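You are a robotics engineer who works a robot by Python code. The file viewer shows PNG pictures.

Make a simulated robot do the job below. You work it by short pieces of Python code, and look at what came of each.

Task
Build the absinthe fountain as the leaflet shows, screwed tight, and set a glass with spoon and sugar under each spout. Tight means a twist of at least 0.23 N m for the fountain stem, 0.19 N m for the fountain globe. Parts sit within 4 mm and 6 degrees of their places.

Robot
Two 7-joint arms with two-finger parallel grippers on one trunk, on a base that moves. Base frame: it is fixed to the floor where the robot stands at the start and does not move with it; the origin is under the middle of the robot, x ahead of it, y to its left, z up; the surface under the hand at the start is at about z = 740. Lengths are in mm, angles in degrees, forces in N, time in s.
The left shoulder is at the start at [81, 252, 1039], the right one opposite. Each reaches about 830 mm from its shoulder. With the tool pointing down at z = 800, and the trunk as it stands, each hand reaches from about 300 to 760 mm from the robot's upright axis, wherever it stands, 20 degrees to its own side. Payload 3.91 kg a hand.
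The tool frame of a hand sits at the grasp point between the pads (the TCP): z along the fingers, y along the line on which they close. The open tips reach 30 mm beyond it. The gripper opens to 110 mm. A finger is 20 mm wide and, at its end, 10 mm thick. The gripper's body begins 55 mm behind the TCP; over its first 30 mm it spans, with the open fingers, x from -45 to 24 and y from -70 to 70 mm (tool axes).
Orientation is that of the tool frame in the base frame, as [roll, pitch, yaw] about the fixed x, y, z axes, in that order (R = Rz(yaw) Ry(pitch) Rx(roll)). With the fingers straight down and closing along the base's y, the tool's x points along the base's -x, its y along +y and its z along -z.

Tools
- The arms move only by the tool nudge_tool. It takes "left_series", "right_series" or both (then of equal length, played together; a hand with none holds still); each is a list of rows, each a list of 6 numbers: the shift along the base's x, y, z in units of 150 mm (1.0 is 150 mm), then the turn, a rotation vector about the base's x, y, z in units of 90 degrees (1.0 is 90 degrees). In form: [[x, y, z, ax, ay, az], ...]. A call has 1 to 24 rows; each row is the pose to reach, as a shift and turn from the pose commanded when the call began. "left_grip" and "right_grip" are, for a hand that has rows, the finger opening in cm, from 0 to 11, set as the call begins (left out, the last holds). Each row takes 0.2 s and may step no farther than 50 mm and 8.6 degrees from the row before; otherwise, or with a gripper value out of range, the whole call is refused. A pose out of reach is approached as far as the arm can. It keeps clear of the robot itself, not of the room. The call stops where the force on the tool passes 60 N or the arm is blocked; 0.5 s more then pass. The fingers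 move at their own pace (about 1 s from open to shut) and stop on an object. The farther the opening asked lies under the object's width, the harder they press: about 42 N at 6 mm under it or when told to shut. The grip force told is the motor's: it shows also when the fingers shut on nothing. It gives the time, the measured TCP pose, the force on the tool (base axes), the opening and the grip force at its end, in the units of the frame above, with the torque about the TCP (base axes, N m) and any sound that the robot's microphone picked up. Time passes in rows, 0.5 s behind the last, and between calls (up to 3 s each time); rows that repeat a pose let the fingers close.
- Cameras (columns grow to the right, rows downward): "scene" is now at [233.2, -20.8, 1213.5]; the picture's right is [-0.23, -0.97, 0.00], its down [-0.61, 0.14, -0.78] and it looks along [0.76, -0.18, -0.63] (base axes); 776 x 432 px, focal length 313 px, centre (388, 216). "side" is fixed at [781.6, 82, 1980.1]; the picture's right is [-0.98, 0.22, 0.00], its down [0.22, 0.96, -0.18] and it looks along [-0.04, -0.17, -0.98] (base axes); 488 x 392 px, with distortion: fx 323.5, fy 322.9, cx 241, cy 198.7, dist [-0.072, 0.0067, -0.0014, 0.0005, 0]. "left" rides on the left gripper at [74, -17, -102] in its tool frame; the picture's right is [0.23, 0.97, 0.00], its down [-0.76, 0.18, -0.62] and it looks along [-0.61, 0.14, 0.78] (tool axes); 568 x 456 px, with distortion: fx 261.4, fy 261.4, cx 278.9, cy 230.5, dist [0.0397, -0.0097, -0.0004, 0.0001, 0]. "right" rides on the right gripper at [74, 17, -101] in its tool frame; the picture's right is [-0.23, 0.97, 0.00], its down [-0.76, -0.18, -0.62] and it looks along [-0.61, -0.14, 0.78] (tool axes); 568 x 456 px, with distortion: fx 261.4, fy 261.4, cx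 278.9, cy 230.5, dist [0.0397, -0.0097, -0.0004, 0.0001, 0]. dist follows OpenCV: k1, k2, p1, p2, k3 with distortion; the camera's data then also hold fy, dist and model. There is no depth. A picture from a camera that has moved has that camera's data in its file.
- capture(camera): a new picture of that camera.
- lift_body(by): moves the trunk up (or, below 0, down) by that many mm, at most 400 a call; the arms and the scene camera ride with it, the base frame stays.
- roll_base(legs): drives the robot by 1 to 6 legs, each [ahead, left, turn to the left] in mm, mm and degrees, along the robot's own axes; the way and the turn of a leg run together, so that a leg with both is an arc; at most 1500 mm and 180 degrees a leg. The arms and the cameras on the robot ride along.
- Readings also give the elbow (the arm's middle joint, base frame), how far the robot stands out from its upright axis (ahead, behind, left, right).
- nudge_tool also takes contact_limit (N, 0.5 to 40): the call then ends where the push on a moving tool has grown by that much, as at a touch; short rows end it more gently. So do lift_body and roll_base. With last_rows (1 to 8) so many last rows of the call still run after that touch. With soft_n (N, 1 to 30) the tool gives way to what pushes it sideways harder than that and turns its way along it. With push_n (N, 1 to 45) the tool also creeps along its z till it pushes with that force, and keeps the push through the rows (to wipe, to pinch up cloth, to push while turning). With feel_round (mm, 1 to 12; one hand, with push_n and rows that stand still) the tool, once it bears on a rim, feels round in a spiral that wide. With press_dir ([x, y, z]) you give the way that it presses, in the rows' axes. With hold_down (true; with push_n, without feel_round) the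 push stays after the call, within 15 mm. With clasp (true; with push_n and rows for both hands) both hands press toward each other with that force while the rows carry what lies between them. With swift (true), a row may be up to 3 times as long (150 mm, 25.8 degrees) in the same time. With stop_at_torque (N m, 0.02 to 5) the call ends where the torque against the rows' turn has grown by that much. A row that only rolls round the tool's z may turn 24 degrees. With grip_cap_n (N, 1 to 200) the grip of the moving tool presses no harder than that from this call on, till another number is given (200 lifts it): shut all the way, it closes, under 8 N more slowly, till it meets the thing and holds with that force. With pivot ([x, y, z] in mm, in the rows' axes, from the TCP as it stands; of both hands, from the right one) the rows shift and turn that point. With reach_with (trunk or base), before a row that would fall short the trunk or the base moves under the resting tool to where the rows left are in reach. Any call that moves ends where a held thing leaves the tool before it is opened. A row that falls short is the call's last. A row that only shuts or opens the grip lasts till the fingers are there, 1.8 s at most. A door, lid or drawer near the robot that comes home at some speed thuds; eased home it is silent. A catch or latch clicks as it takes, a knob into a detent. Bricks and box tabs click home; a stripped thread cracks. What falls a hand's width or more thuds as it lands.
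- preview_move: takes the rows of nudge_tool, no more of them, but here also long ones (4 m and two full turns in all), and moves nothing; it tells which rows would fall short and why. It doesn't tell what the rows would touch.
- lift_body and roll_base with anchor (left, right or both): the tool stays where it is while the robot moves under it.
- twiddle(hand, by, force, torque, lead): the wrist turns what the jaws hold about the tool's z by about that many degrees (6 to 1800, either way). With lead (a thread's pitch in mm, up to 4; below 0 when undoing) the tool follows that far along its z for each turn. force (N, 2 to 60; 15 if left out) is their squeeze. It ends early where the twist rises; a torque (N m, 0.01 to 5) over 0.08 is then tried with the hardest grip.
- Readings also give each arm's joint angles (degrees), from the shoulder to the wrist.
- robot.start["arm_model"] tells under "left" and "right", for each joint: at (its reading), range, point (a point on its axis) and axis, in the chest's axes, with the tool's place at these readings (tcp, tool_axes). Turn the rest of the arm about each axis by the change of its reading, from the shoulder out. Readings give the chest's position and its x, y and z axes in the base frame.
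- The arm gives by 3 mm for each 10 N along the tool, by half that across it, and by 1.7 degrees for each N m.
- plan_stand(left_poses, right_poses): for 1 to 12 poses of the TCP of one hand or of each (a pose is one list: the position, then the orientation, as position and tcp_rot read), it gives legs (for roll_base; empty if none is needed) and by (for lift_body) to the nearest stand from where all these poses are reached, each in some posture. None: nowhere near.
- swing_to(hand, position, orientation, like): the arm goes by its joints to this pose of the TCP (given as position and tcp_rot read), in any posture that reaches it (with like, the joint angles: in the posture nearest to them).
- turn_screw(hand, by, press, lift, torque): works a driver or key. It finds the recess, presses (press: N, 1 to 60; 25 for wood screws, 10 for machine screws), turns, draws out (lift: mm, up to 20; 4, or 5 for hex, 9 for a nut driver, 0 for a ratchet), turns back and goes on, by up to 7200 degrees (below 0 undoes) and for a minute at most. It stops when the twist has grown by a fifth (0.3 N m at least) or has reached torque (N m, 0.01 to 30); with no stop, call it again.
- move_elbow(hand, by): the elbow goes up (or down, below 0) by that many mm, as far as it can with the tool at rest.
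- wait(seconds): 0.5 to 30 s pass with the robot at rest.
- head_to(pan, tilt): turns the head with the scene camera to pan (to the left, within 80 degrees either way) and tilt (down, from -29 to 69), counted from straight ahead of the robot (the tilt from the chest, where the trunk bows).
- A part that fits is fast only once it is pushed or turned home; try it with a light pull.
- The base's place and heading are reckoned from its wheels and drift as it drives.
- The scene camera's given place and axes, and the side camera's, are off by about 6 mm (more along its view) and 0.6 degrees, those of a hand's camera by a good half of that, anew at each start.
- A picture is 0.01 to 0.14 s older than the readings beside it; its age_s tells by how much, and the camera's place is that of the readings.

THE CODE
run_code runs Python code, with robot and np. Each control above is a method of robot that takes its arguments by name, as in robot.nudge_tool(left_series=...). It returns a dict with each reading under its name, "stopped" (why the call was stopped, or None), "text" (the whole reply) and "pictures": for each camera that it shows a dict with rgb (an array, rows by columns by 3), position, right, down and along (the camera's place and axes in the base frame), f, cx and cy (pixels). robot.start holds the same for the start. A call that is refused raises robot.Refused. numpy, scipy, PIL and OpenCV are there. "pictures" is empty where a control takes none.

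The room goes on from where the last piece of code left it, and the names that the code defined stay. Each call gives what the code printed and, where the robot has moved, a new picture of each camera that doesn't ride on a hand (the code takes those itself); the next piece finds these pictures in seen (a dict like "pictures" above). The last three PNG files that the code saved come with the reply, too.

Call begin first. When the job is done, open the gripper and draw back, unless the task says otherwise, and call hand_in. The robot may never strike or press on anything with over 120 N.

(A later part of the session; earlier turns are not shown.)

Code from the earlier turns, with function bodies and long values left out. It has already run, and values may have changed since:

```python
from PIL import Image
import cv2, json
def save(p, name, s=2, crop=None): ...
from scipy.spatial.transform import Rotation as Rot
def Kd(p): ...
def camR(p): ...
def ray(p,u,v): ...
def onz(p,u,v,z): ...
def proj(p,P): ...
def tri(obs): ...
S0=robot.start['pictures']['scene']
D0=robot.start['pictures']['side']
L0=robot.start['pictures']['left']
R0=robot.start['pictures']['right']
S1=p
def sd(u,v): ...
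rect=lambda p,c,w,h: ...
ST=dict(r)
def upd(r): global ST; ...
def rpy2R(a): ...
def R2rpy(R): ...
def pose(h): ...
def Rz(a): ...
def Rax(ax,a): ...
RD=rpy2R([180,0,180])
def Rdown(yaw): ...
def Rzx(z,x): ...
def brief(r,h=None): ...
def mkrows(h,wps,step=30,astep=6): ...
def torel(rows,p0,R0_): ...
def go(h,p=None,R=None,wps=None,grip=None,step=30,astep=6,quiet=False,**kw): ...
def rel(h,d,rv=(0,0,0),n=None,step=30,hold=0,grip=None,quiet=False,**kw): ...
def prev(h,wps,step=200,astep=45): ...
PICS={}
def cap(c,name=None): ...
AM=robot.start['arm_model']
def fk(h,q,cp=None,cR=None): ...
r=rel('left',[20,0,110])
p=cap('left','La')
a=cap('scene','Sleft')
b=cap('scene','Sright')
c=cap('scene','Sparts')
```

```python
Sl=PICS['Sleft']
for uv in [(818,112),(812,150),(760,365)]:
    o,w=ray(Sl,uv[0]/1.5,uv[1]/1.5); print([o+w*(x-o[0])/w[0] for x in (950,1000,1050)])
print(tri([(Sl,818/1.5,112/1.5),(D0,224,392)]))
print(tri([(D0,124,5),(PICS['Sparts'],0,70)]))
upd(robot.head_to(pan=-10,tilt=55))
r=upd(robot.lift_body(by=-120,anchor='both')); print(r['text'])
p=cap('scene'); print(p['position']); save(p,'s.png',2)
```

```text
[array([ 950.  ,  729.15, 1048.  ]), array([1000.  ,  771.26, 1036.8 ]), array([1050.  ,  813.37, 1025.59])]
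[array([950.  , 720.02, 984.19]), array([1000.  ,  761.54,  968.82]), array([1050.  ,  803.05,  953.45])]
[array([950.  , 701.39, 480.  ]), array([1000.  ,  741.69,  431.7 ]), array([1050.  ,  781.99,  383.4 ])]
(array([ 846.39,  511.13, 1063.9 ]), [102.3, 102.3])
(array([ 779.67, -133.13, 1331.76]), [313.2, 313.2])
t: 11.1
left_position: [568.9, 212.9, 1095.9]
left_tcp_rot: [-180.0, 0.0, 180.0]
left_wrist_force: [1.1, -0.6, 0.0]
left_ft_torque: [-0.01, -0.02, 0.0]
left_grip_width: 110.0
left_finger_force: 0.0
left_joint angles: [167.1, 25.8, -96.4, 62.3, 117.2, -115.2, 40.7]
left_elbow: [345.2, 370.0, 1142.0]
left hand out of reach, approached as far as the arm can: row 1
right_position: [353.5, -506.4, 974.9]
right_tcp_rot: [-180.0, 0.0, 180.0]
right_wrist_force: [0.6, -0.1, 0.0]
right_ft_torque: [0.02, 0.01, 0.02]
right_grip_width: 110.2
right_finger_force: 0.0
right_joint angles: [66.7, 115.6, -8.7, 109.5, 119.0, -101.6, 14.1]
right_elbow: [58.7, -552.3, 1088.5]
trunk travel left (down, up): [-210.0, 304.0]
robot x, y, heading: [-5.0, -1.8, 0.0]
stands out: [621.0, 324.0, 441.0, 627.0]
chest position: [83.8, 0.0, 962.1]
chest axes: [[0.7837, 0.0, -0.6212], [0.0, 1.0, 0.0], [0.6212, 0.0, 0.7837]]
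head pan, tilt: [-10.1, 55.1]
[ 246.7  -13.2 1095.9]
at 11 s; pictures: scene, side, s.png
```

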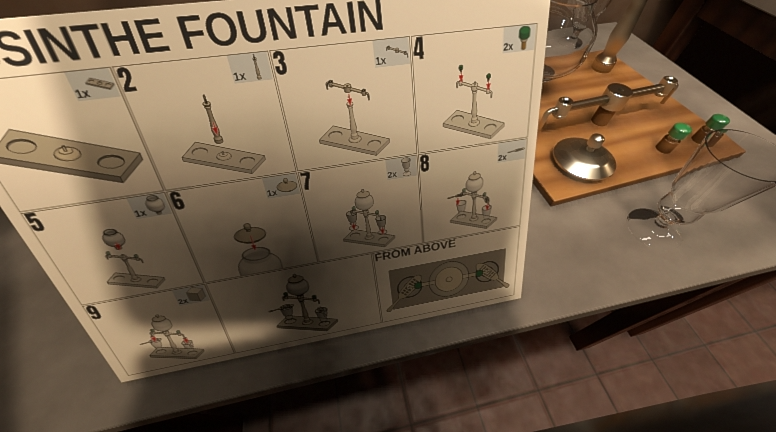

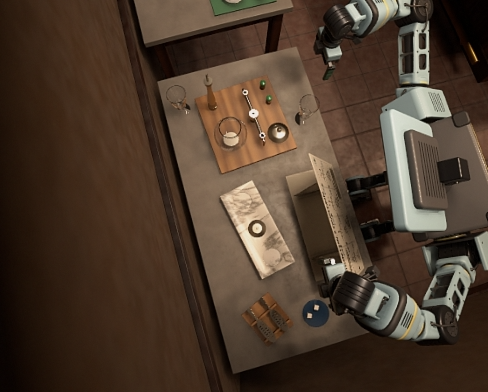

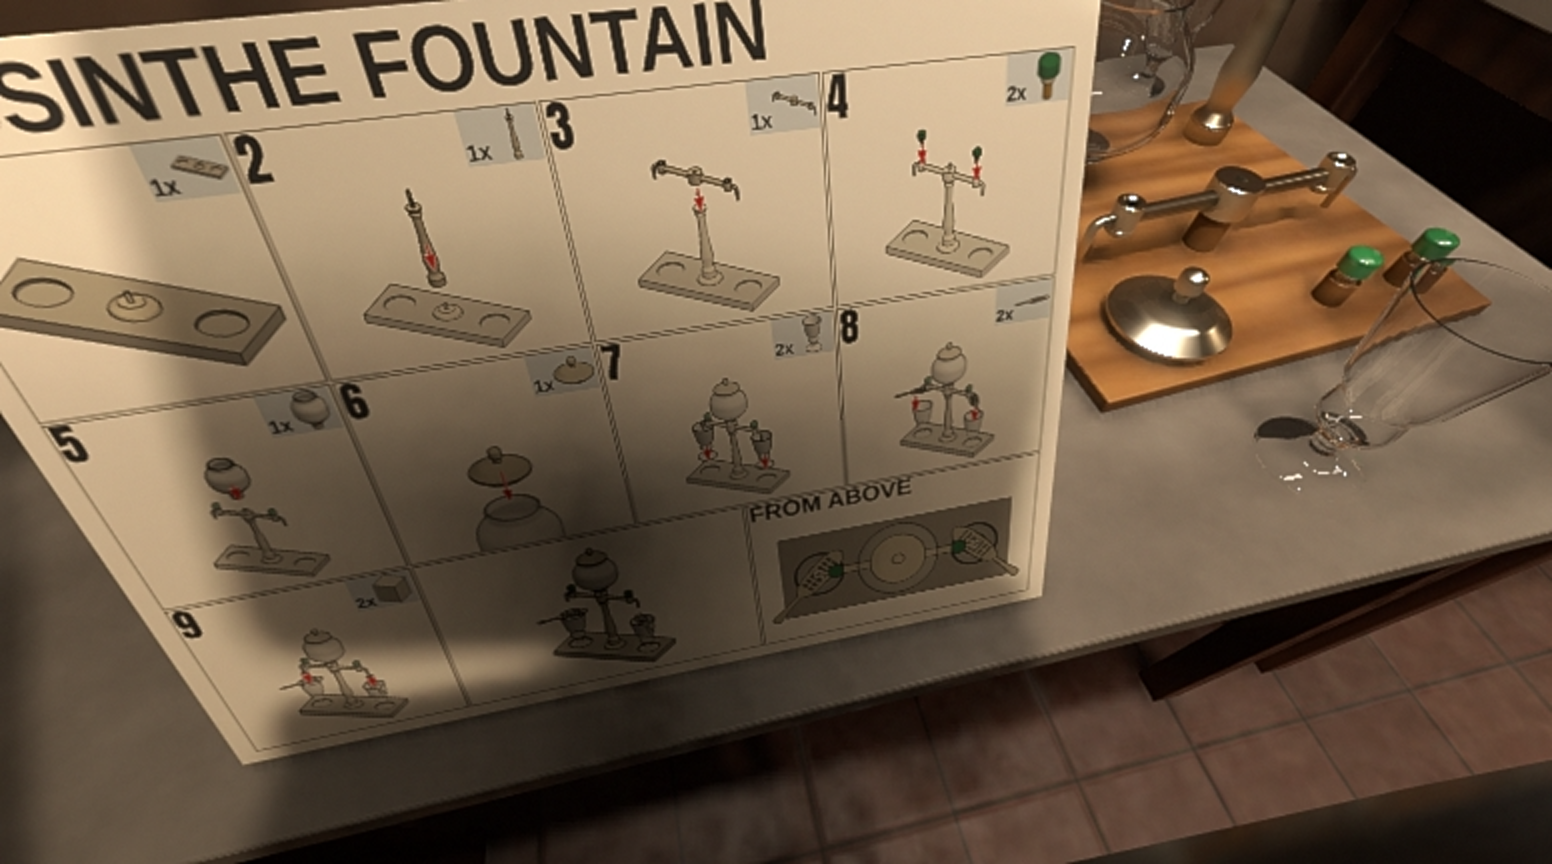

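```python
r=upd(robot.lift_body(by=60,anchor='both')); brief(r)
prev('left',[([480,330,1095],None),([380,400,1060],None),([380,400,1000],None)])
```

```text
left p [ 569.2  212.5 1095.3] rot [-180.    -0.1  180. ] F [-0.3  0.6 -1.3] T [-0.02 -0.03 -0.01] w 110.0 gf 0.0 q [ 160.   29.  -98.   70.  116. -108.   43.] el [ 342.  387. 1178.]
right p [ 354.  -506.7  974.4] rot [-180.    0.  180.] F [-0.8 -0.1  0.5] T [ 0.02 -0.03 -0.02] w 110.2 gf 0.1 q [ 65. 111. -17. 114. 113. -96.  16.] el [  54. -562. 1122.]
left hand would fall short: row 2 (row 2: joint 1, 6 at its end (1 is at the shoulder); short by 43.0 mm and 0.0 degrees; another posture of the arm reaches the last pose; with reach_with the robot looks for a place from which the rows are in reach)
at 13 s; pictures: scene, side
```

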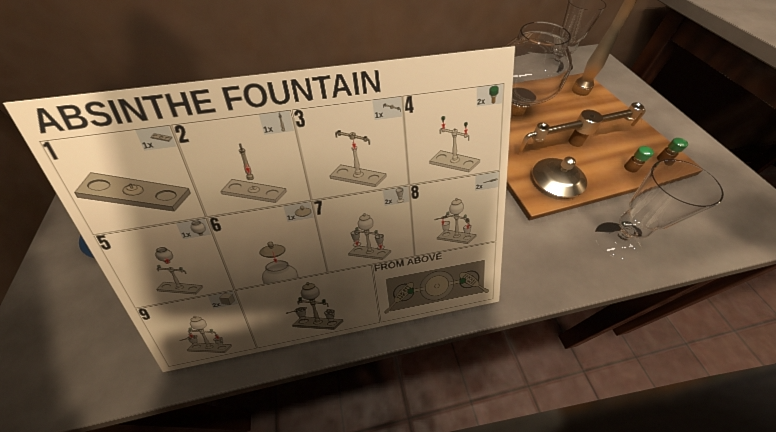

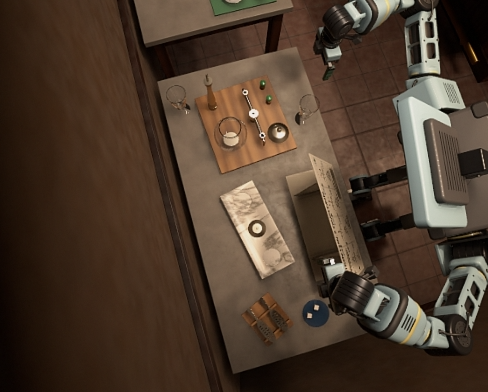

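```python
Rf=Rax([0,1,0],-45)@RD
print(Rf)
prev('left',[([580,400,1095],None),([600,430,1080],Rf)],step=60,astep=15)
```

```text
[[-0.71 -0.    0.71]
 [ 0.    1.    0.  ]
 [-0.71  0.   -0.71]]
every row is in reach
at 13 s; pictures: scene, side
```

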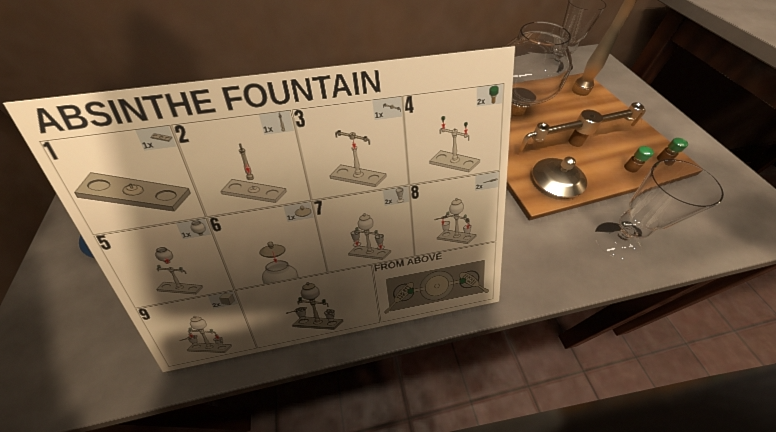

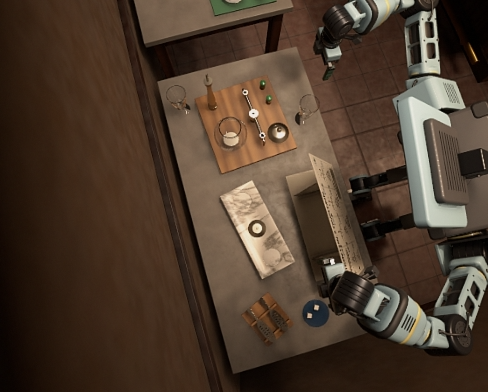

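```python
go('left',wps=[([580,400,1095],None),([600,430,1060],Rf)])
r=upd(robot.lift_body(by=-160,anchor='both')); print(r['text'])
upd(robot.head_to(pan=-25,tilt=55))
p=cap('scene','Sleaf1'); print(p['position']); save(p,'s.png',2)
```

```text
left p [ 600.   430.9 1061.6] rot [-179.9   45.  -179.8] F [0.6 0.4 0.2] T [0.   0.01 0.01] w 110.0 gf 0.1 q [147.  70. -85. 100.  79. -75.  31.] el [ 216.  557. 1067.]
  >> ["left joints allow a turn about the tool's z of: [200.0, -140.0]"]
t: 19.4
left_position: [598.2, 430.9, 1061.9]
left_tcp_rot: [-180.0, 45.2, -179.8]
left_wrist_force: [-0.2, -0.6, 0.5]
left_ft_torque: [0.02, 0.0, -0.01]
left_grip_width: 110.0
left_finger_force: 0.0
left_joint angles: [169.8, 58.7, -73.3, 82.8, 83.9, -97.7, 23.0]
left_elbow: [284.6, 521.0, 962.4]
right_position: [353.3, -507.6, 973.8]
right_tcp_rot: [-180.0, 0.1, 180.0]
right_wrist_force: [0.3, 0.8, 0.3]
right_ft_torque: [0.02, -0.01, 0.0]
right_grip_width: 110.2
right_finger_force: 0.0
right_joint angles: [68.6, 125.1, 3.2, 97.0, 128.5, -112.6, 8.3]
right_elbow: [77.1, -520.4, 1032.3]
trunk travel left (down, up): [-110.0, 404.0]
robot x, y, heading: [-5.0, -1.8, 0.0]
stands out: [627.0, 321.0, 591.0, 594.0]
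chest position: [114.2, 0.8, 855.2]
chest axes: [[0.7154, 0.0, -0.6987], [0.0, 1.0, 0.0], [0.6987, 0.0, 0.7154]]
head pan, tilt: [-10.1, 55.1]
[282.2 -31.9 977.9]
at 21 s; pictures: scene, side, s.png
```

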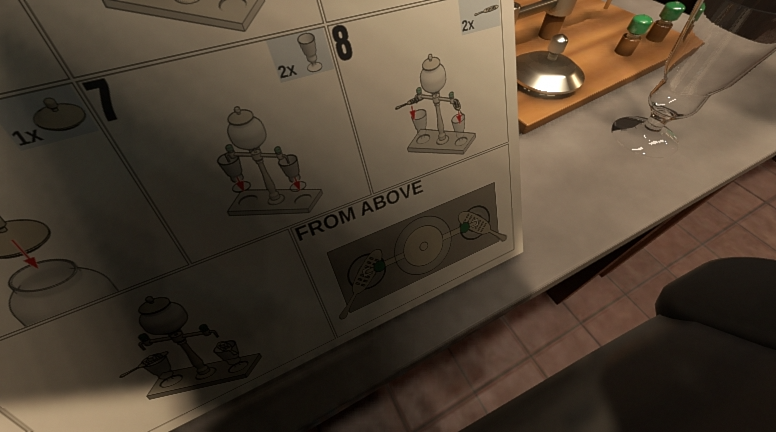

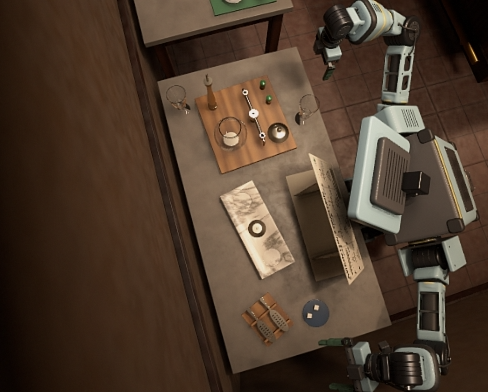

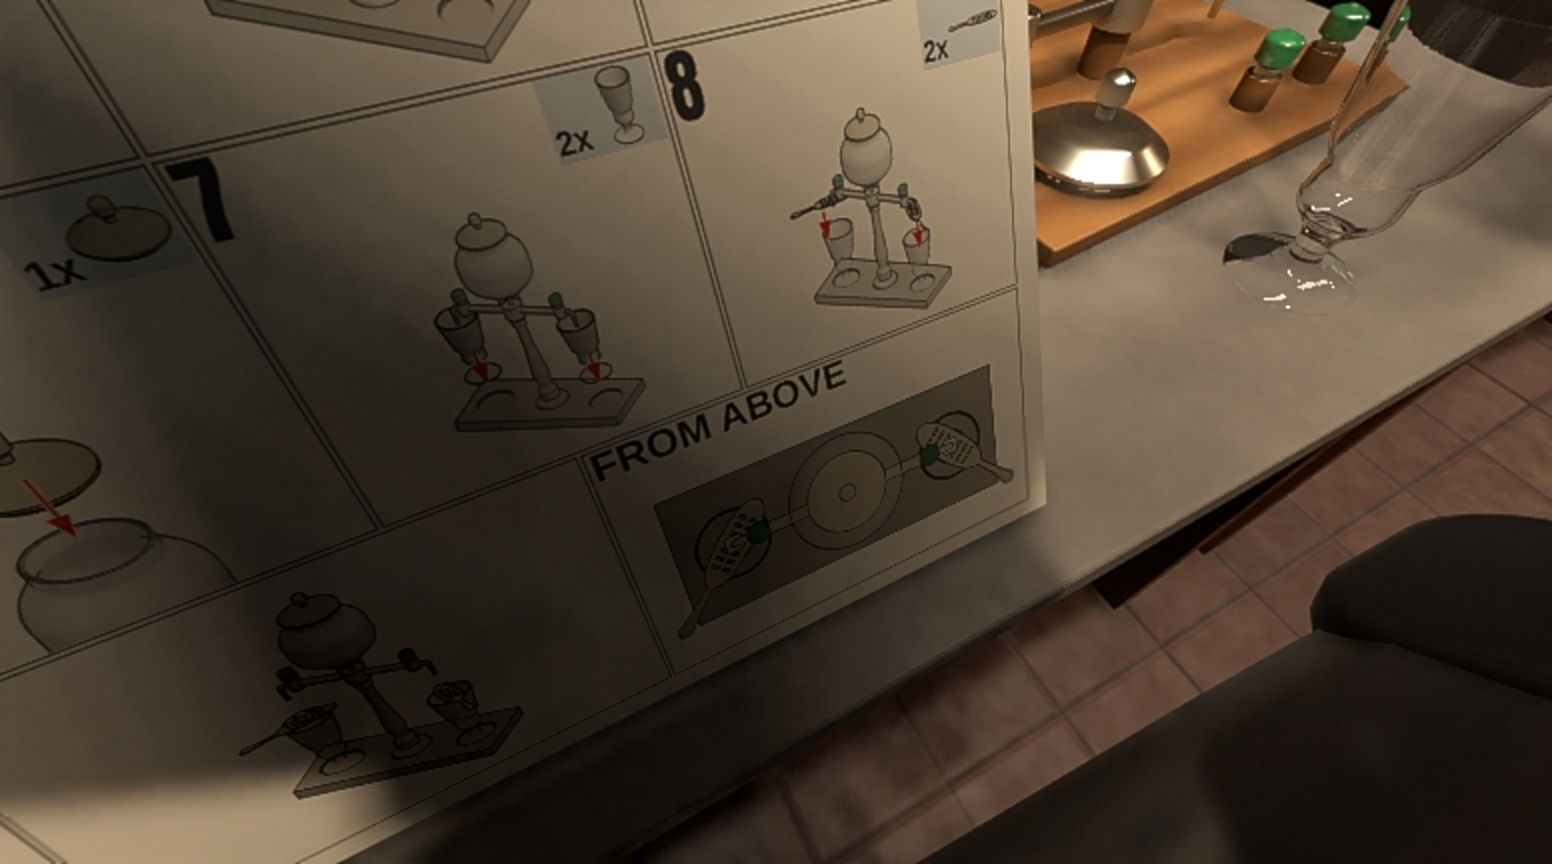

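```python
def capavg(c,n=4,name=None):
    ps=[cap(c) for i in range(n)]
    p=ps[0]; p['rgbf']=np.mean([q['rgb'].astype(np.float32) for q in ps],0); p['rgb']=p['rgbf'].round().astype(np.uint8)
    if name: PICS[name]=p
    return p
upd(robot.head_to(pan=8,tilt=52)); a=capavg('scene',4,'Sleaf2')
upd(robot.head_to(pan=30,tilt=60)); b=capavg('scene',4,'Sleaf3')
def plane_rect(p,O,U,V,w,h,s):
    xs,ys=np.meshgrid(np.arange(int(w*s))/s,np.arange(int(h*s))/s)
    P=np.array(O)+xs[...,None]*np.array(U)+ys[...,None]*np.array(V)
    K,d=Kd(p); c=(P-p['position'])@camR(p).T
    x=c[...,0]/c[...,2];y=c[...,1]/c[...,2]; r2=x*x+y*y
    k=1+d[0]*r2+d[1]*r2*r2
    xd=x*k+2*d[2]*x*y+d[3]*(r2+2*x*x); yd=y*k+d[2]*(r2+2*y*y)+2*d[3]*x*y
    u=K[0,0]*xd+K[0,2]; v=K[1,1]*yd+K[1,2]
    bad=(c[...,2]<1)|(r2>3.5); u[bad]=-9; v[bad]=-9
    return cv2.remap(p.get('rgbf',p['rgb']).astype(np.float32),u.astype(np.float32),v.astype(np.float32),cv2.INTER_CUBIC)
def flat(im,sg=60):
    g=cv2.GaussianBlur(im.mean(2),(0,0),sg)[...,None]
    return np.clip(im/(g+1)*150,0,255).astype(np.uint8)
TL=np.array([486.3,241.4,1009.6]);TR_=np.array([502.4,-184.1,1007.5]);BR=np.array([349,-191.8,737])
U=(TR_-TL)/np.linalg.norm(TR_-TL);V=(BR-TR_);V-=U*(V@U);V/=np.linalg.norm(V)
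Image.fromarray(flat(plane_rect(a,TL+U*255+V*210,U,V,180,110,8))).save('a.png')
Image.fromarray(flat(plane_rect(b,TL+U*0+V*110,U,V,280,210,5))).save('b.png')
Image.fromarray(flat(plane_rect(PICS['Sleaf1'],TL+U*200+V*110,U,V,240,210,6))).save('c.png')
r=upd(robot.lift_body(by=190,anchor='both')); print(r['text'])
```

```text
t: 26.5
left_position: [599.8, 430.6, 1060.2]
left_tcp_rot: [-179.9, 45.0, -179.8]
left_wrist_force: [0.3, -0.2, 0.4]
left_ft_torque: [0.02, 0.0, 0.01]
left_grip_width: 110.0
left_finger_force: 0.0
left_joint angles: [142.0, 71.4, -84.7, 101.5, 77.2, -72.1, 31.9]
left_elbow: [206.9, 557.7, 1078.0]
right_position: [354.1, -507.0, 973.1]
right_tcp_rot: [-180.0, 0.0, 180.0]
right_wrist_force: [-0.9, 0.3, -0.1]
right_ft_torque: [-0.02, 0.0, 0.0]
right_grip_width: 110.2
right_finger_force: 0.1
right_joint angles: [64.6, 109.6, -20.9, 115.0, 110.0, -92.9, 17.0]
right_elbow: [53.5, -570.5, 1138.1]
trunk travel left (down, up): [-300.0, 214.0]
robot x, y, heading: [-5.0, -1.8, 0.0]
stands out: [628.0, 316.0, 625.0, 641.0]
chest position: [65.1, 0.1, 1047.1]
chest axes: [[0.8312, 0.0, -0.556], [0.0, 1.0, 0.0], [0.556, 0.0, 0.8312]]
head pan, tilt: [30.1, 60.0]
at 27 s; pictures: scene, side, a.png, b.png, c.png
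```

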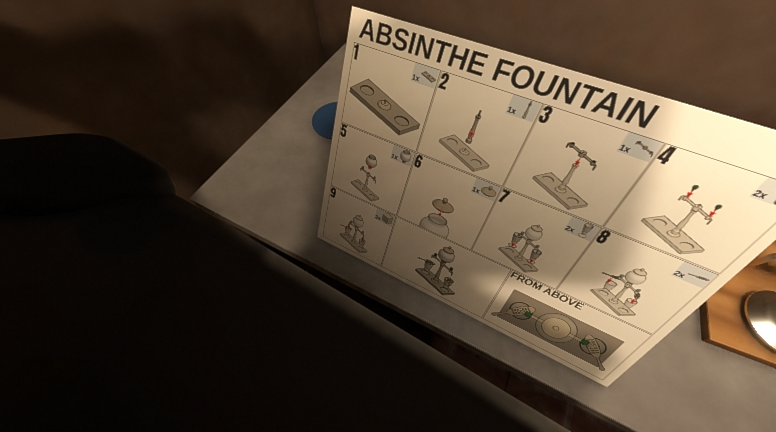

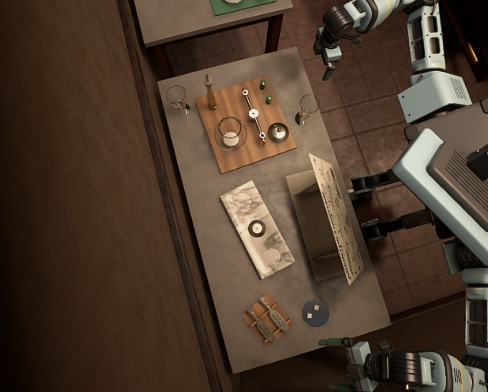

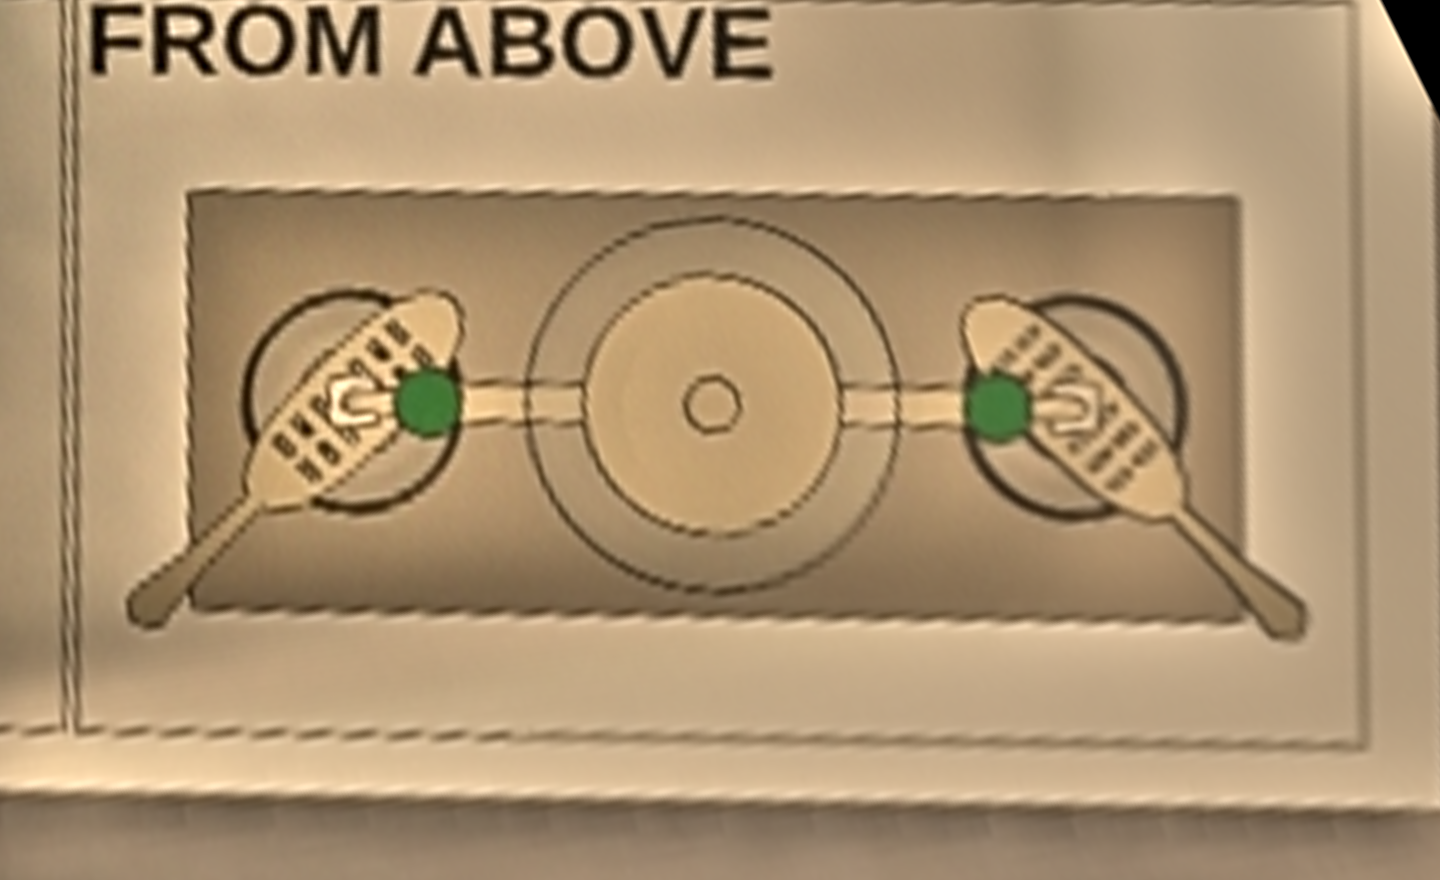

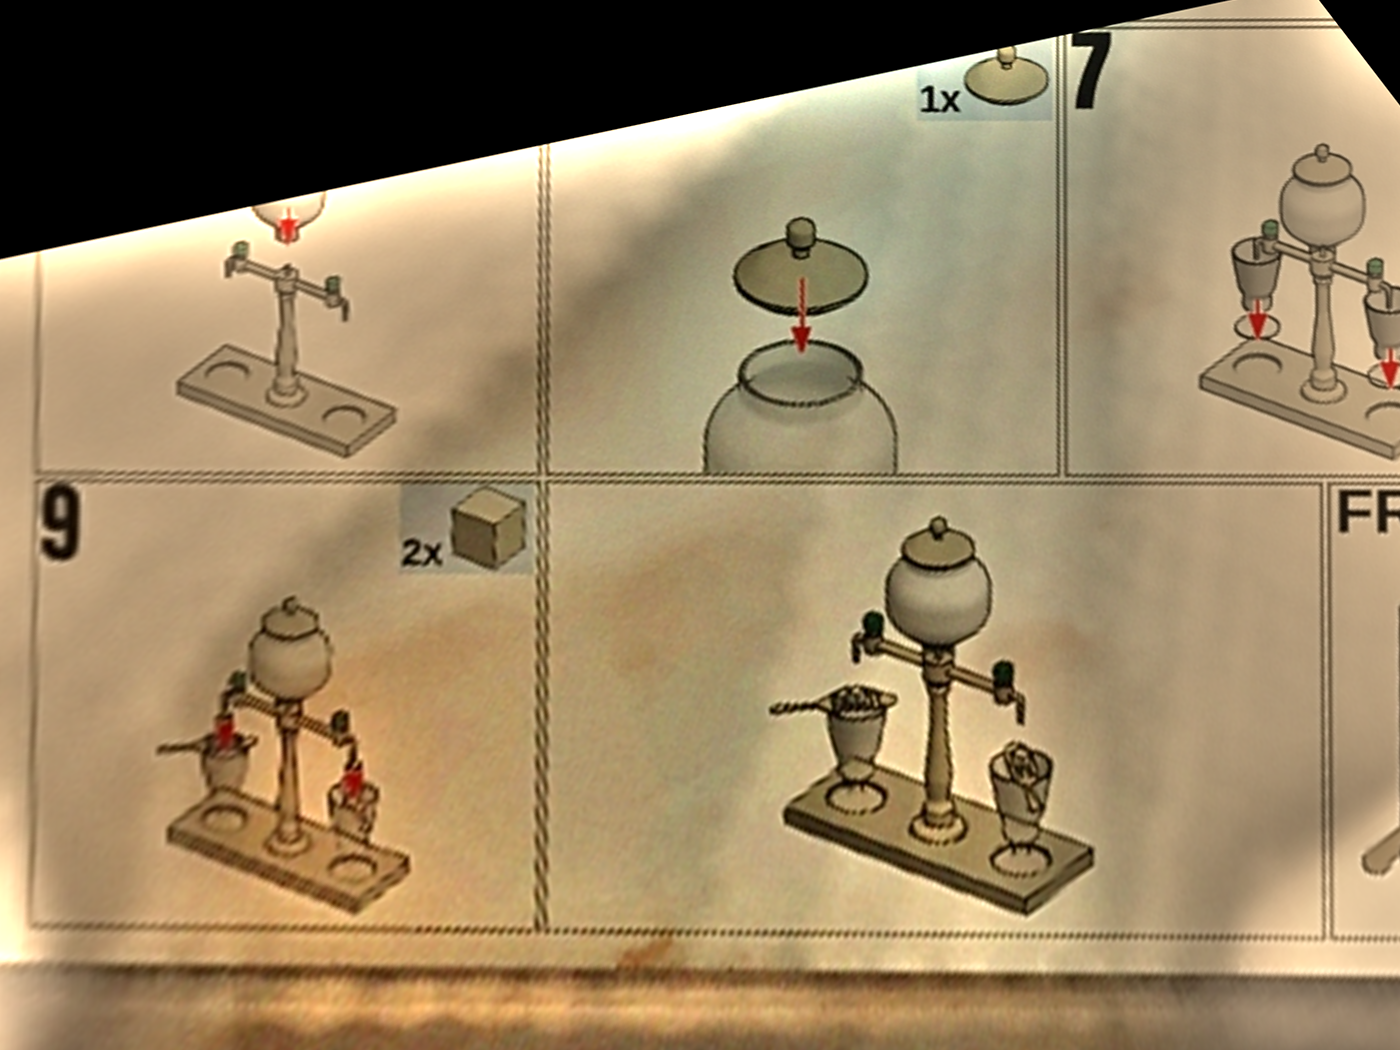

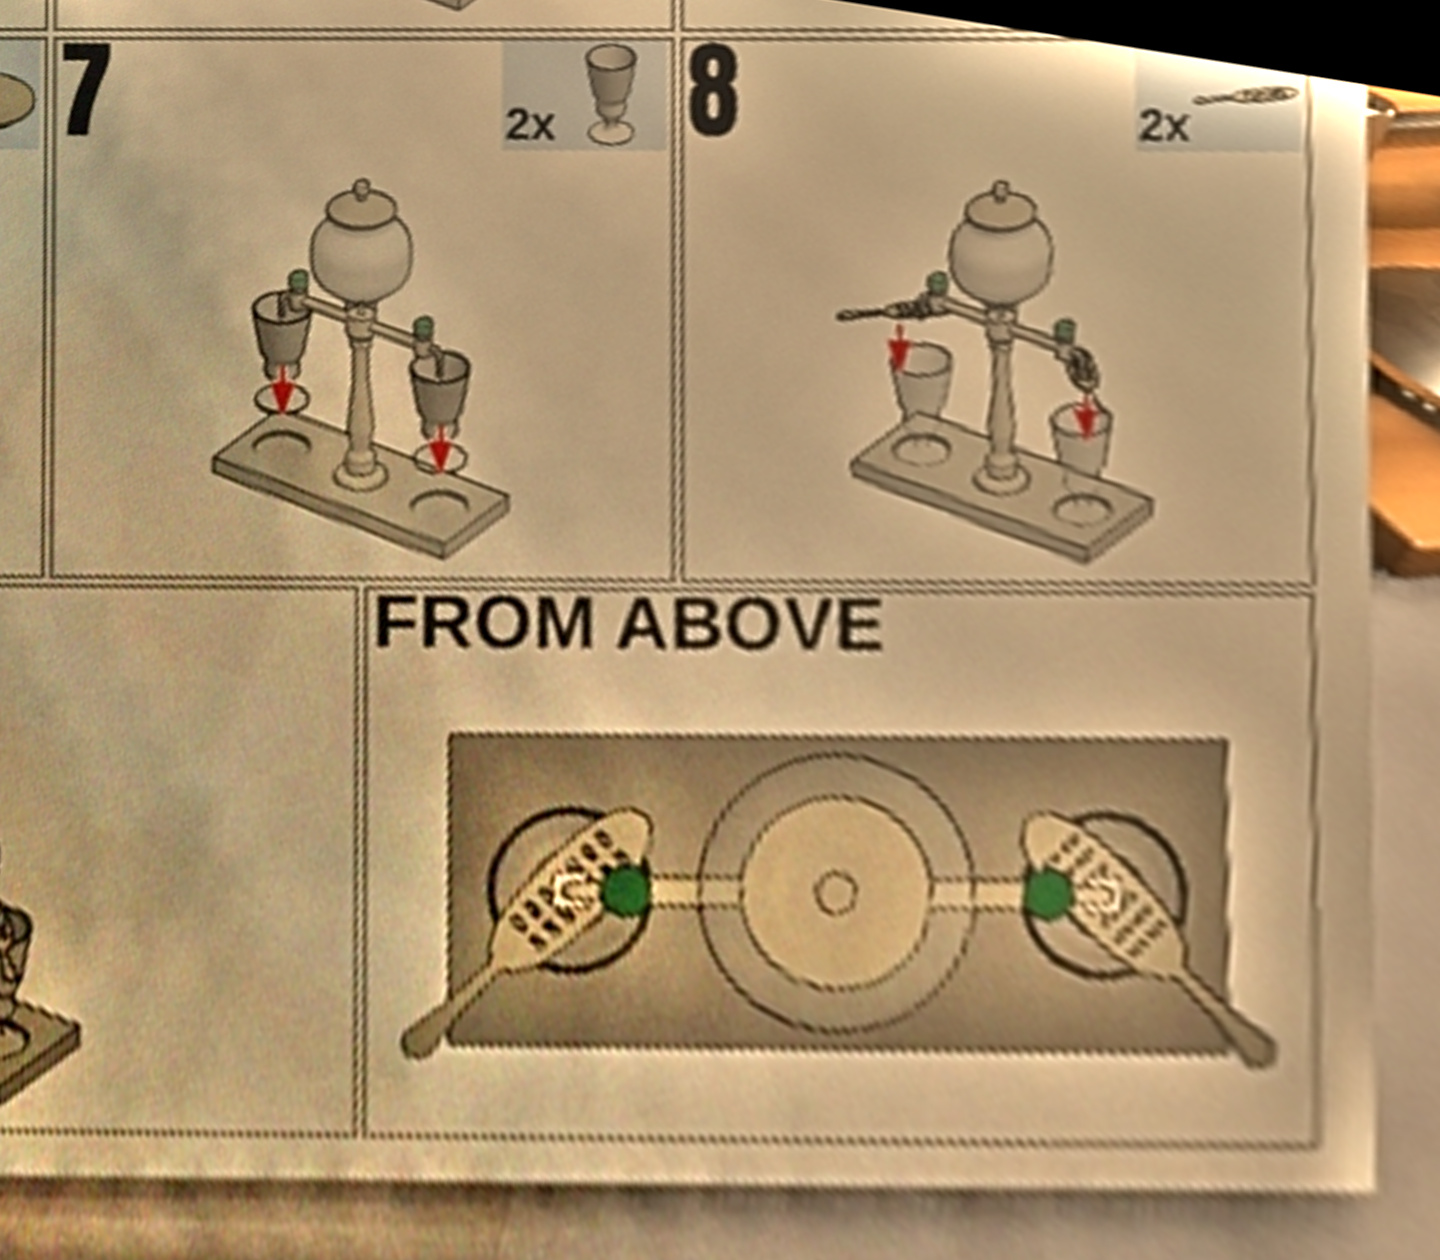

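```python
upd(robot.head_to(pan=-20,tilt=42))
Rv=Rax([1,0,0],20)@Rdown(90)
prev('right',[([300,-520,990],Rv)],step=60,astep=15)
print(onz(D0,389,324,740),onz(D0,*sd(625,68),740))
```

```text
every row is in reach
[298.34 452.07 740.  ] [ 354.43 -735.98  740.  ]
at 28 s; pictures: scene, side
```

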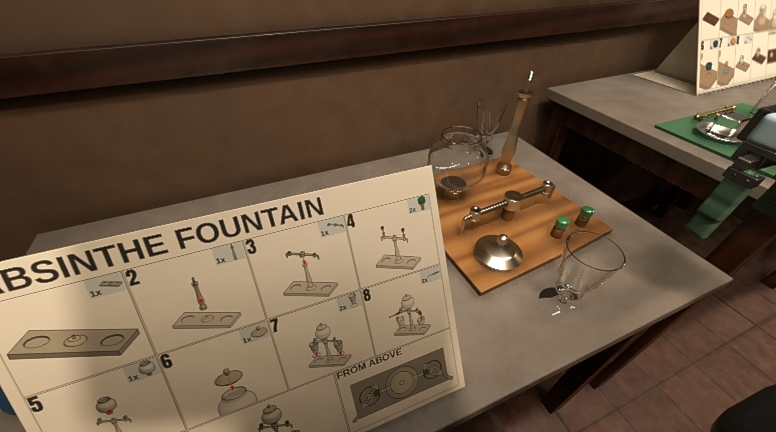

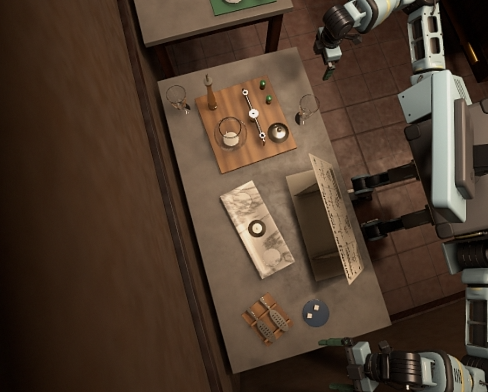

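```python
go('right',[300,-520,990],Rv)
p=cap('right','Rbody'); save(p['rgb'][::-1,::-1],'r.png',2)
Image.fromarray((255*(np.array(Image.open('r.png'))/255)**0.6).astype(np.uint8)).save('r.png')
print(robot.plan_stand(right_poses=[[761,-535,960,180,0,180],[700,-10,1100,180,0,180],[761,-535,1060,180,0,180]])['text'])
```

```text
right p [ 301.2 -519.1  990.7] rot [-180.    19.9  -89.8] F [-0.2  0.2  0.6] T [-0.02  0.    0.03] w 110.2 gf 0.0 q [ 93. 113. -46. 109. 126. -98. -85.] el [  -2. -566. 1110.]
  >> ["right joints allow a turn about the tool's z of: [290.0, -90.0]"]
legs: [[225.0, -75.0, 0.0], [0.0, 0.0, 15.0]]
by: 0.0
at 32 s; pictures: scene, side, r.png
```

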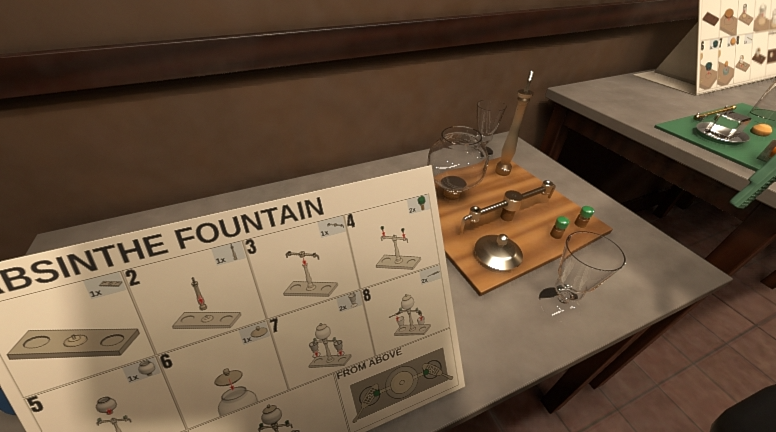

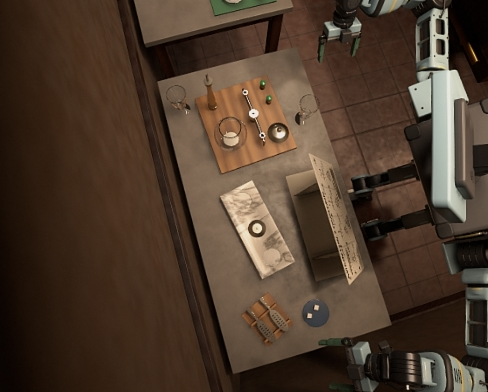

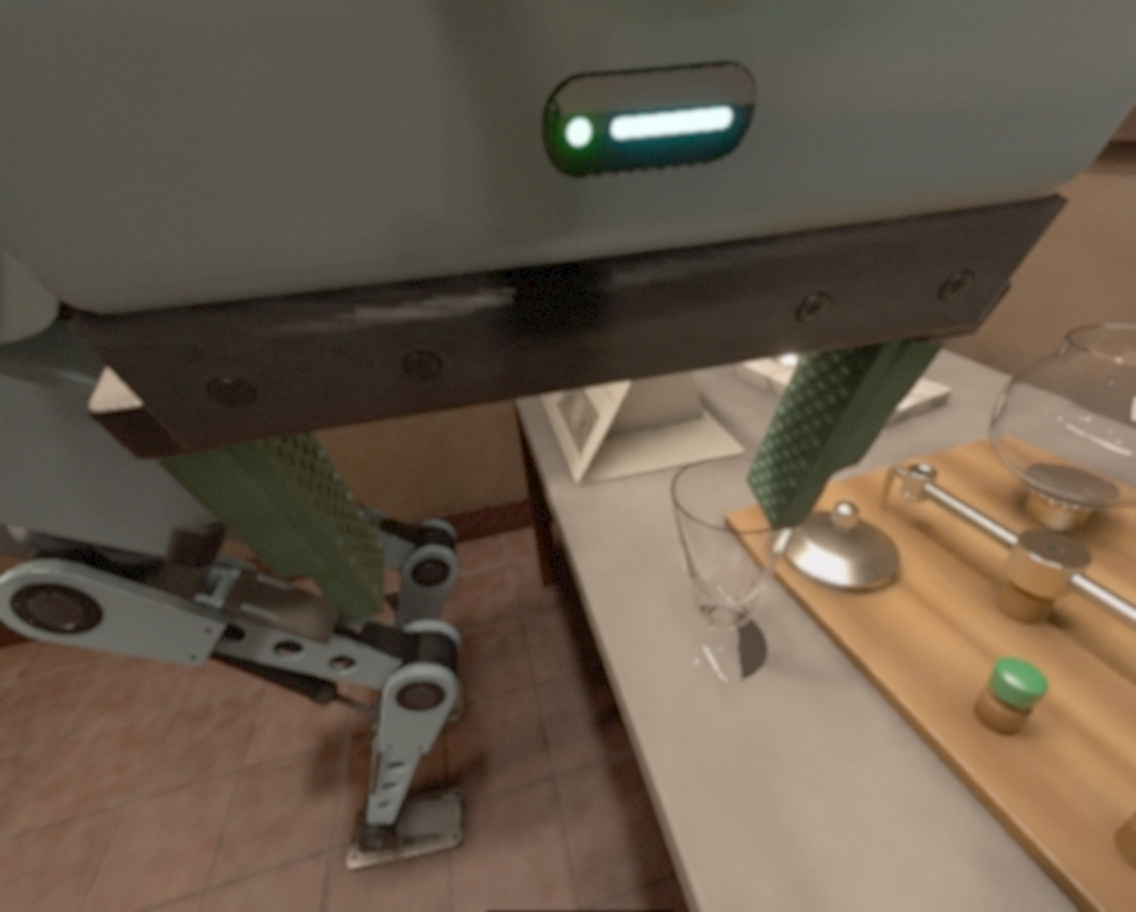

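```python
go('right',[353,-500,1000],Rdown(30))
r=upd(robot.lift_body(by=214)); print(r['text'])
```

```text
right p [ 351.8 -500.4  999.5] rot [-179.7    0.  -150.2] F [ 0.   0.3 -0.4] T [ 0.04 -0.01  0.03] w 110.2 gf 0.0 q [  66.  106.  -16.  114.  110. -100.  -10.] el [  60. -570. 1124.]
  >> ["right joints allow a turn about the tool's z of: [210.0, -160.0]"]
t: 37.6
left_position: [601.0, 431.3, 1272.3]
left_tcp_rot: [-179.7, 44.8, -179.7]
left_wrist_force: [-0.3, 0.4, 0.3]
left_ft_torque: [0.01, 0.02, 0.0]
left_grip_width: 110.0
left_finger_force: 0.0
left_joint angles: [88.0, 54.6, -48.9, 83.4, 62.9, -80.8, 20.3]
left_elbow: [214.9, 510.5, 1247.7]
right_position: [352.7, -501.3, 1211.7]
right_tcp_rot: [179.8, 0.0, -150.1]
right_wrist_force: [0.4, -0.3, -0.2]
right_ft_torque: [0.0, 0.0, -0.03]
right_grip_width: 110.2
right_finger_force: 0.0
right_joint angles: [-0.8, 112.8, 13.1, 101.3, 113.1, -90.1, -14.4]
right_elbow: [46.1, -557.4, 1390.2]
trunk travel left (down, up): [-514.0, 0.0]
robot x, y, heading: [-4.9, -1.8, 0.0]
stands out: [628.0, 280.0, 585.0, 629.0]
chest position: [-15.9, -0.7, 1263.1]
chest axes: [[0.9927, 0.0, -0.1203], [0.0, 1.0, 0.0], [0.1203, 0.0, 0.9927]]
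head pan, tilt: [-19.9, 42.1]
at 38 s; pictures: scene, side
```

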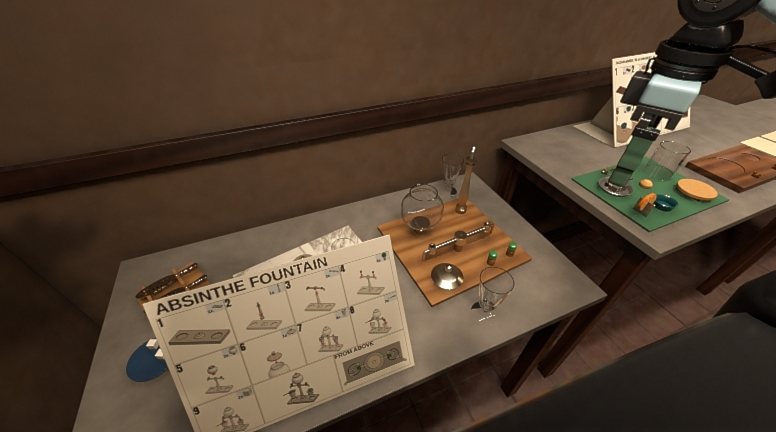

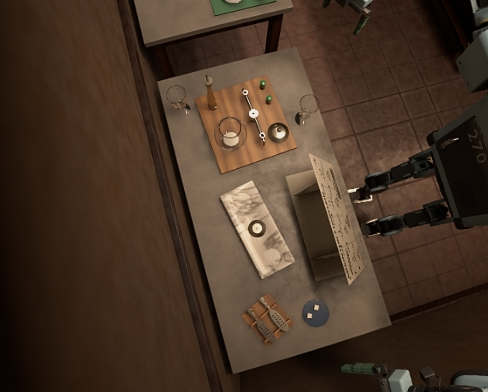

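```python
r=upd(robot.lift_body(by=-60)); print(r['chest position'],r['chest axes'])
go('right',[290,-520,1000],Rax([1,0,0],28)@Rdown(90))
p=cap('right','Rbody2')
def show(p,name,s=2,g=0.75,flip=None,crop=None):
    im=p['rgb'] if isinstance(p,dict) else p
    im=(255*(im/255.)**g).astype(np.uint8)
    save(im,name,s,crop)
show(p,'r.png',2,0.6)
```

```text
[26.5, 0.6, 1201.8] [[0.9394, 0.0, -0.3427], [0.0, 1.0, -0.0001], [0.3427, 0.0001, 0.9394]]
right p [ 290.7 -521.3  999.8] rot [-179.8   28.   -90. ] F [ 0.   0.4 -0.5] T [-0.01  0.01 -0.01] w 110.2 gf 0.0 q [ 66. 108. -64. 106. 127. -74. -99.] el [  -0. -577. 1260.]
  >> ["right joints allow a turn about the tool's z of: [300.0, -70.0]"]
at 42 s; pictures: scene, side, r.png
```

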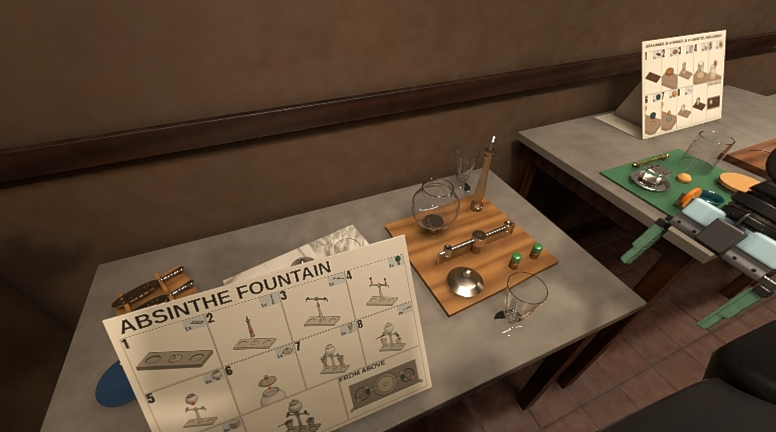

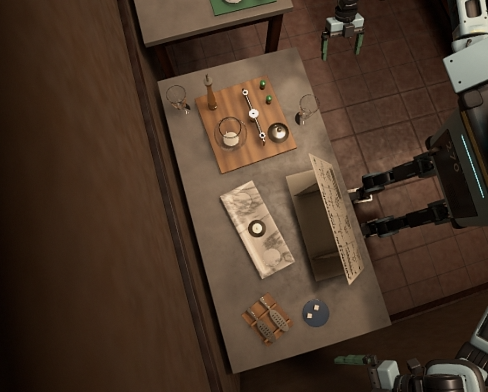

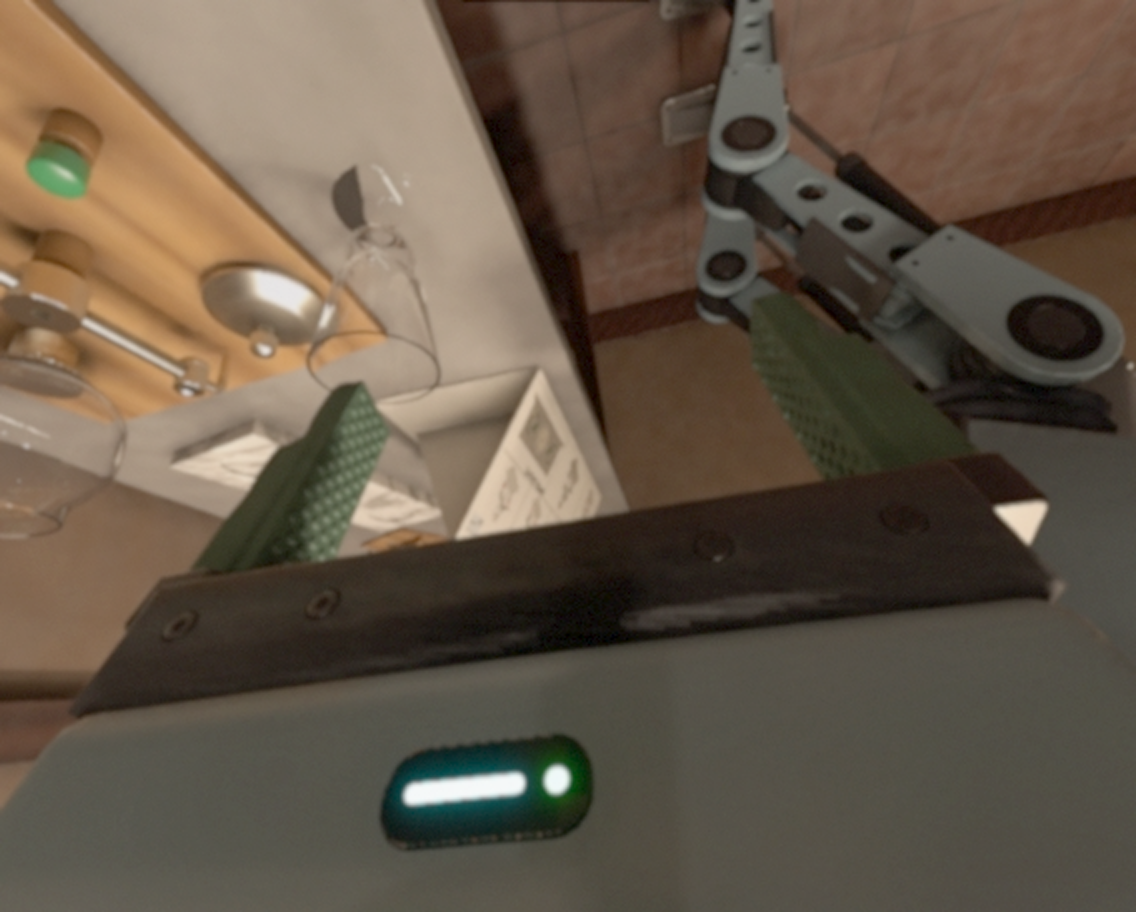

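```python
def ony(p,u,v,y):
    o,w=ray(p,u,v); return o+w*(y-o[1])/w[1]
for uv in [(748,132),(708,150),(800,262),(880,325),(940,400),(1053,326),(980,440)]:
    print(uv,ony(p,uv[0]/2,uv[1]/2,-150))
print(tri([(p,748/2,132/2),(D0,372,176)]))
print(onz(p,500/2,170/2,740),onz(p,600/2,440/2,740))
from scipy.optimize import least_squares
def chest(z,x0=0,y0=0,hd=0):
    zs=[855,962,1048,1202,1263]; x=np.interp(z,zs,[119,89,69,31.5,-11]); a=np.interp(z,zs,[44.3,38.4,33.7,20,6.9])
    return Rz(hd)@np.array([x,0,z])+[x0,y0,0], Rz(hd)@Rax([0,1,0],a)
def ik(h,P,R,cp=None,cR=None,q0=None,n=12,seed=0,w=0.02):
    lo,hi=np.array(AM[h]['range']).T; rng=np.random.default_rng(seed); out=[]
    for i in range(n):
        qs=np.clip(np.array(q0,float),lo+1,hi-1) if (q0 is not None and i==0) else lo+(hi-lo)*rng.uniform(.15,.85,7)
        def f(q):
            t,TR,_,_=fk(h,q,cp,cR)
            return np.r_[t-P,Rot.from_matrix(TR@R.T).as_rotvec()*300,w*((q-(lo+hi)/2)/(hi-lo)*2)**4*50]
        s=least_squares(f,qs,bounds=(lo,hi),max_nfev=60)
        e=np.linalg.norm(s.fun[:6]); m=np.min(np.minimum(s.x-lo,hi-s.x))
        if e<1.5: out.append((m,s.x,fk(h,s.x,cp,cR)[2][3]))
    out.sort(key=lambda a:-a[0]); return out
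cp,cR=chest(1202,190,-40)
for P in [(761,-535,960),(761,-535,1060),(700,-10,985),(700,-10,1100),(700,-10,1220),(676,82,1060),(540,-575,785),(610,-458,795)]:
    o=ik('right',np.array(P),RD,cp,cR,q0=[60,60,-20,80,100,-90,20],n=3)
    print(P,[(round(a),b.round(0),c.round(0)) for a,b,c in o[:1]])
```

```text
(748, 132) [  69.57 -150.    445.87]
(708, 150) [ 120.04 -150.    457.81]
(800, 262) [  65.1  -150.    656.99]
(880, 325) [  17.1  -150.    754.06]
(940, 400) [  -3.6  -150.    844.28]
(1053, 326) [-114.43 -150.    791.81]
(980, 440) [ -18.86 -150.    887.96]
(array([  70.07, -154.17,  451.95]), [1.5, 1.5])
[ 326.04 -403.    740.  ] [315.61  20.53 740.  ]
(761, -535, 960) [(34, array([ 112.,   55., -103.,   63.,   96.,  -81.,    8.]), array([ 456., -547., 1196.]))]
(761, -535, 1060) [(25, array([ 126.,   54., -108.,   63.,  101.,  -90.,    7.]), array([ 453., -545., 1247.]))]
(700, -10, 985) [(28, array([113.,   5., -98.,  77.,  95., -83.,  71.]), array([ 574., -290., 1210.]))]
(700, -10, 1100) [(26, array([127.,   4., -98.,  74., 108., -89.,  69.]), array([ 561., -286., 1288.]))]
(700, -10, 1220) [(17, array([139.,   0., -96.,  62., 118., -98.,  62.]), array([ 534., -264., 1352.]))]
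(676, 82, 1060) [(13, array([121., -10., -95.,  63., 103., -88.,  73.]), array([ 557., -203., 1252.]))]
(540, -575, 785) [(46, array([ 41.,  82., -53.,  98.,  77., -59.,  16.]), array([ 281., -619., 1137.]))]
(610, -458, 795) [(44, array([ 73.,  69., -80., 100.,  72., -68.,  34.]), array([ 361., -592., 1109.]))]
at 42 s; pictures: none, as the robot has not moved
```

```python
go('right',[330,-480,1120],Rdown(30))
go('left',[450,400,1120],RD)
r=upd(robot.roll_base(legs=[[195,-20,0]])); print(r['text'])
upd(robot.head_to(pan=-15,tilt=55))
p=capavg('scene',2,'S2'); show(p,'s.png',2)
```

```text
right p [ 329.6 -479.2 1120. ] rot [-180.     0.  -150.4] F [-0.2 -0.3  0.4] T [0.   0.02 0.  ] w 110.2 gf 0.0 q [ 46. 104. -14. 118. 107. -95.  -6.] el [  38. -575. 1275.]
  >> ["right joints allow a turn about the tool's z of: [200.0, -160.0]"]
left p [ 450.4  398.5 1120.6] rot [-179.8    0.2 -179.8] F [-0.2  0.3 -0.4] T [ 0.   -0.03  0.  ] w 110.0 gf 0.1 q [  97.   64.  -52.  103.   90. -116.   37.] el [ 212.  539. 1175.]
  >> ["left joints allow a turn about the tool's z of: [200.0, -130.0]"]
t: 48.6
left_position: [642.5, 381.7, 1120.6]
left_tcp_rot: [-179.7, 0.3, -179.8]
left_wrist_force: [0.3, -0.6, 0.0]
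left_ft_torque: [0.01, -0.01, 0.02]
left_grip_width: 110.0
left_finger_force: 0.2
left_joint angles: [96.9, 64.4, -52.5, 103.2, 90.0, -115.8, 37.1]
left_elbow: [405.7, 526.2, 1174.9]
right_position: [522.7, -496.9, 1119.7]
right_tcp_rot: [-179.9, 0.0, -150.3]
right_wrist_force: [-0.2, 0.4, 0.4]
right_ft_torque: [-0.01, 0.0, 0.05]
right_grip_width: 110.2
right_finger_force: 0.1
right_joint angles: [46.7, 104.2, -14.5, 118.2, 107.2, -94.9, -5.8]
right_elbow: [230.0, -593.2, 1272.4]
trunk travel left (down, up): [-453.0, 62.0]
robot x, y, heading: [194.9, -17.3, 0.1]
stands out: [502.0, 280.0, 618.0, 649.0]
chest position: [219.2, -18.6, 1202.6]
chest axes: [[0.9388, -0.0001, -0.3444], [0.0001, 1.0, -0.0001], [0.3444, 0.0, 0.9388]]
head pan, tilt: [-19.9, 42.1]
at 50 s; pictures: scene, side, s.png
```

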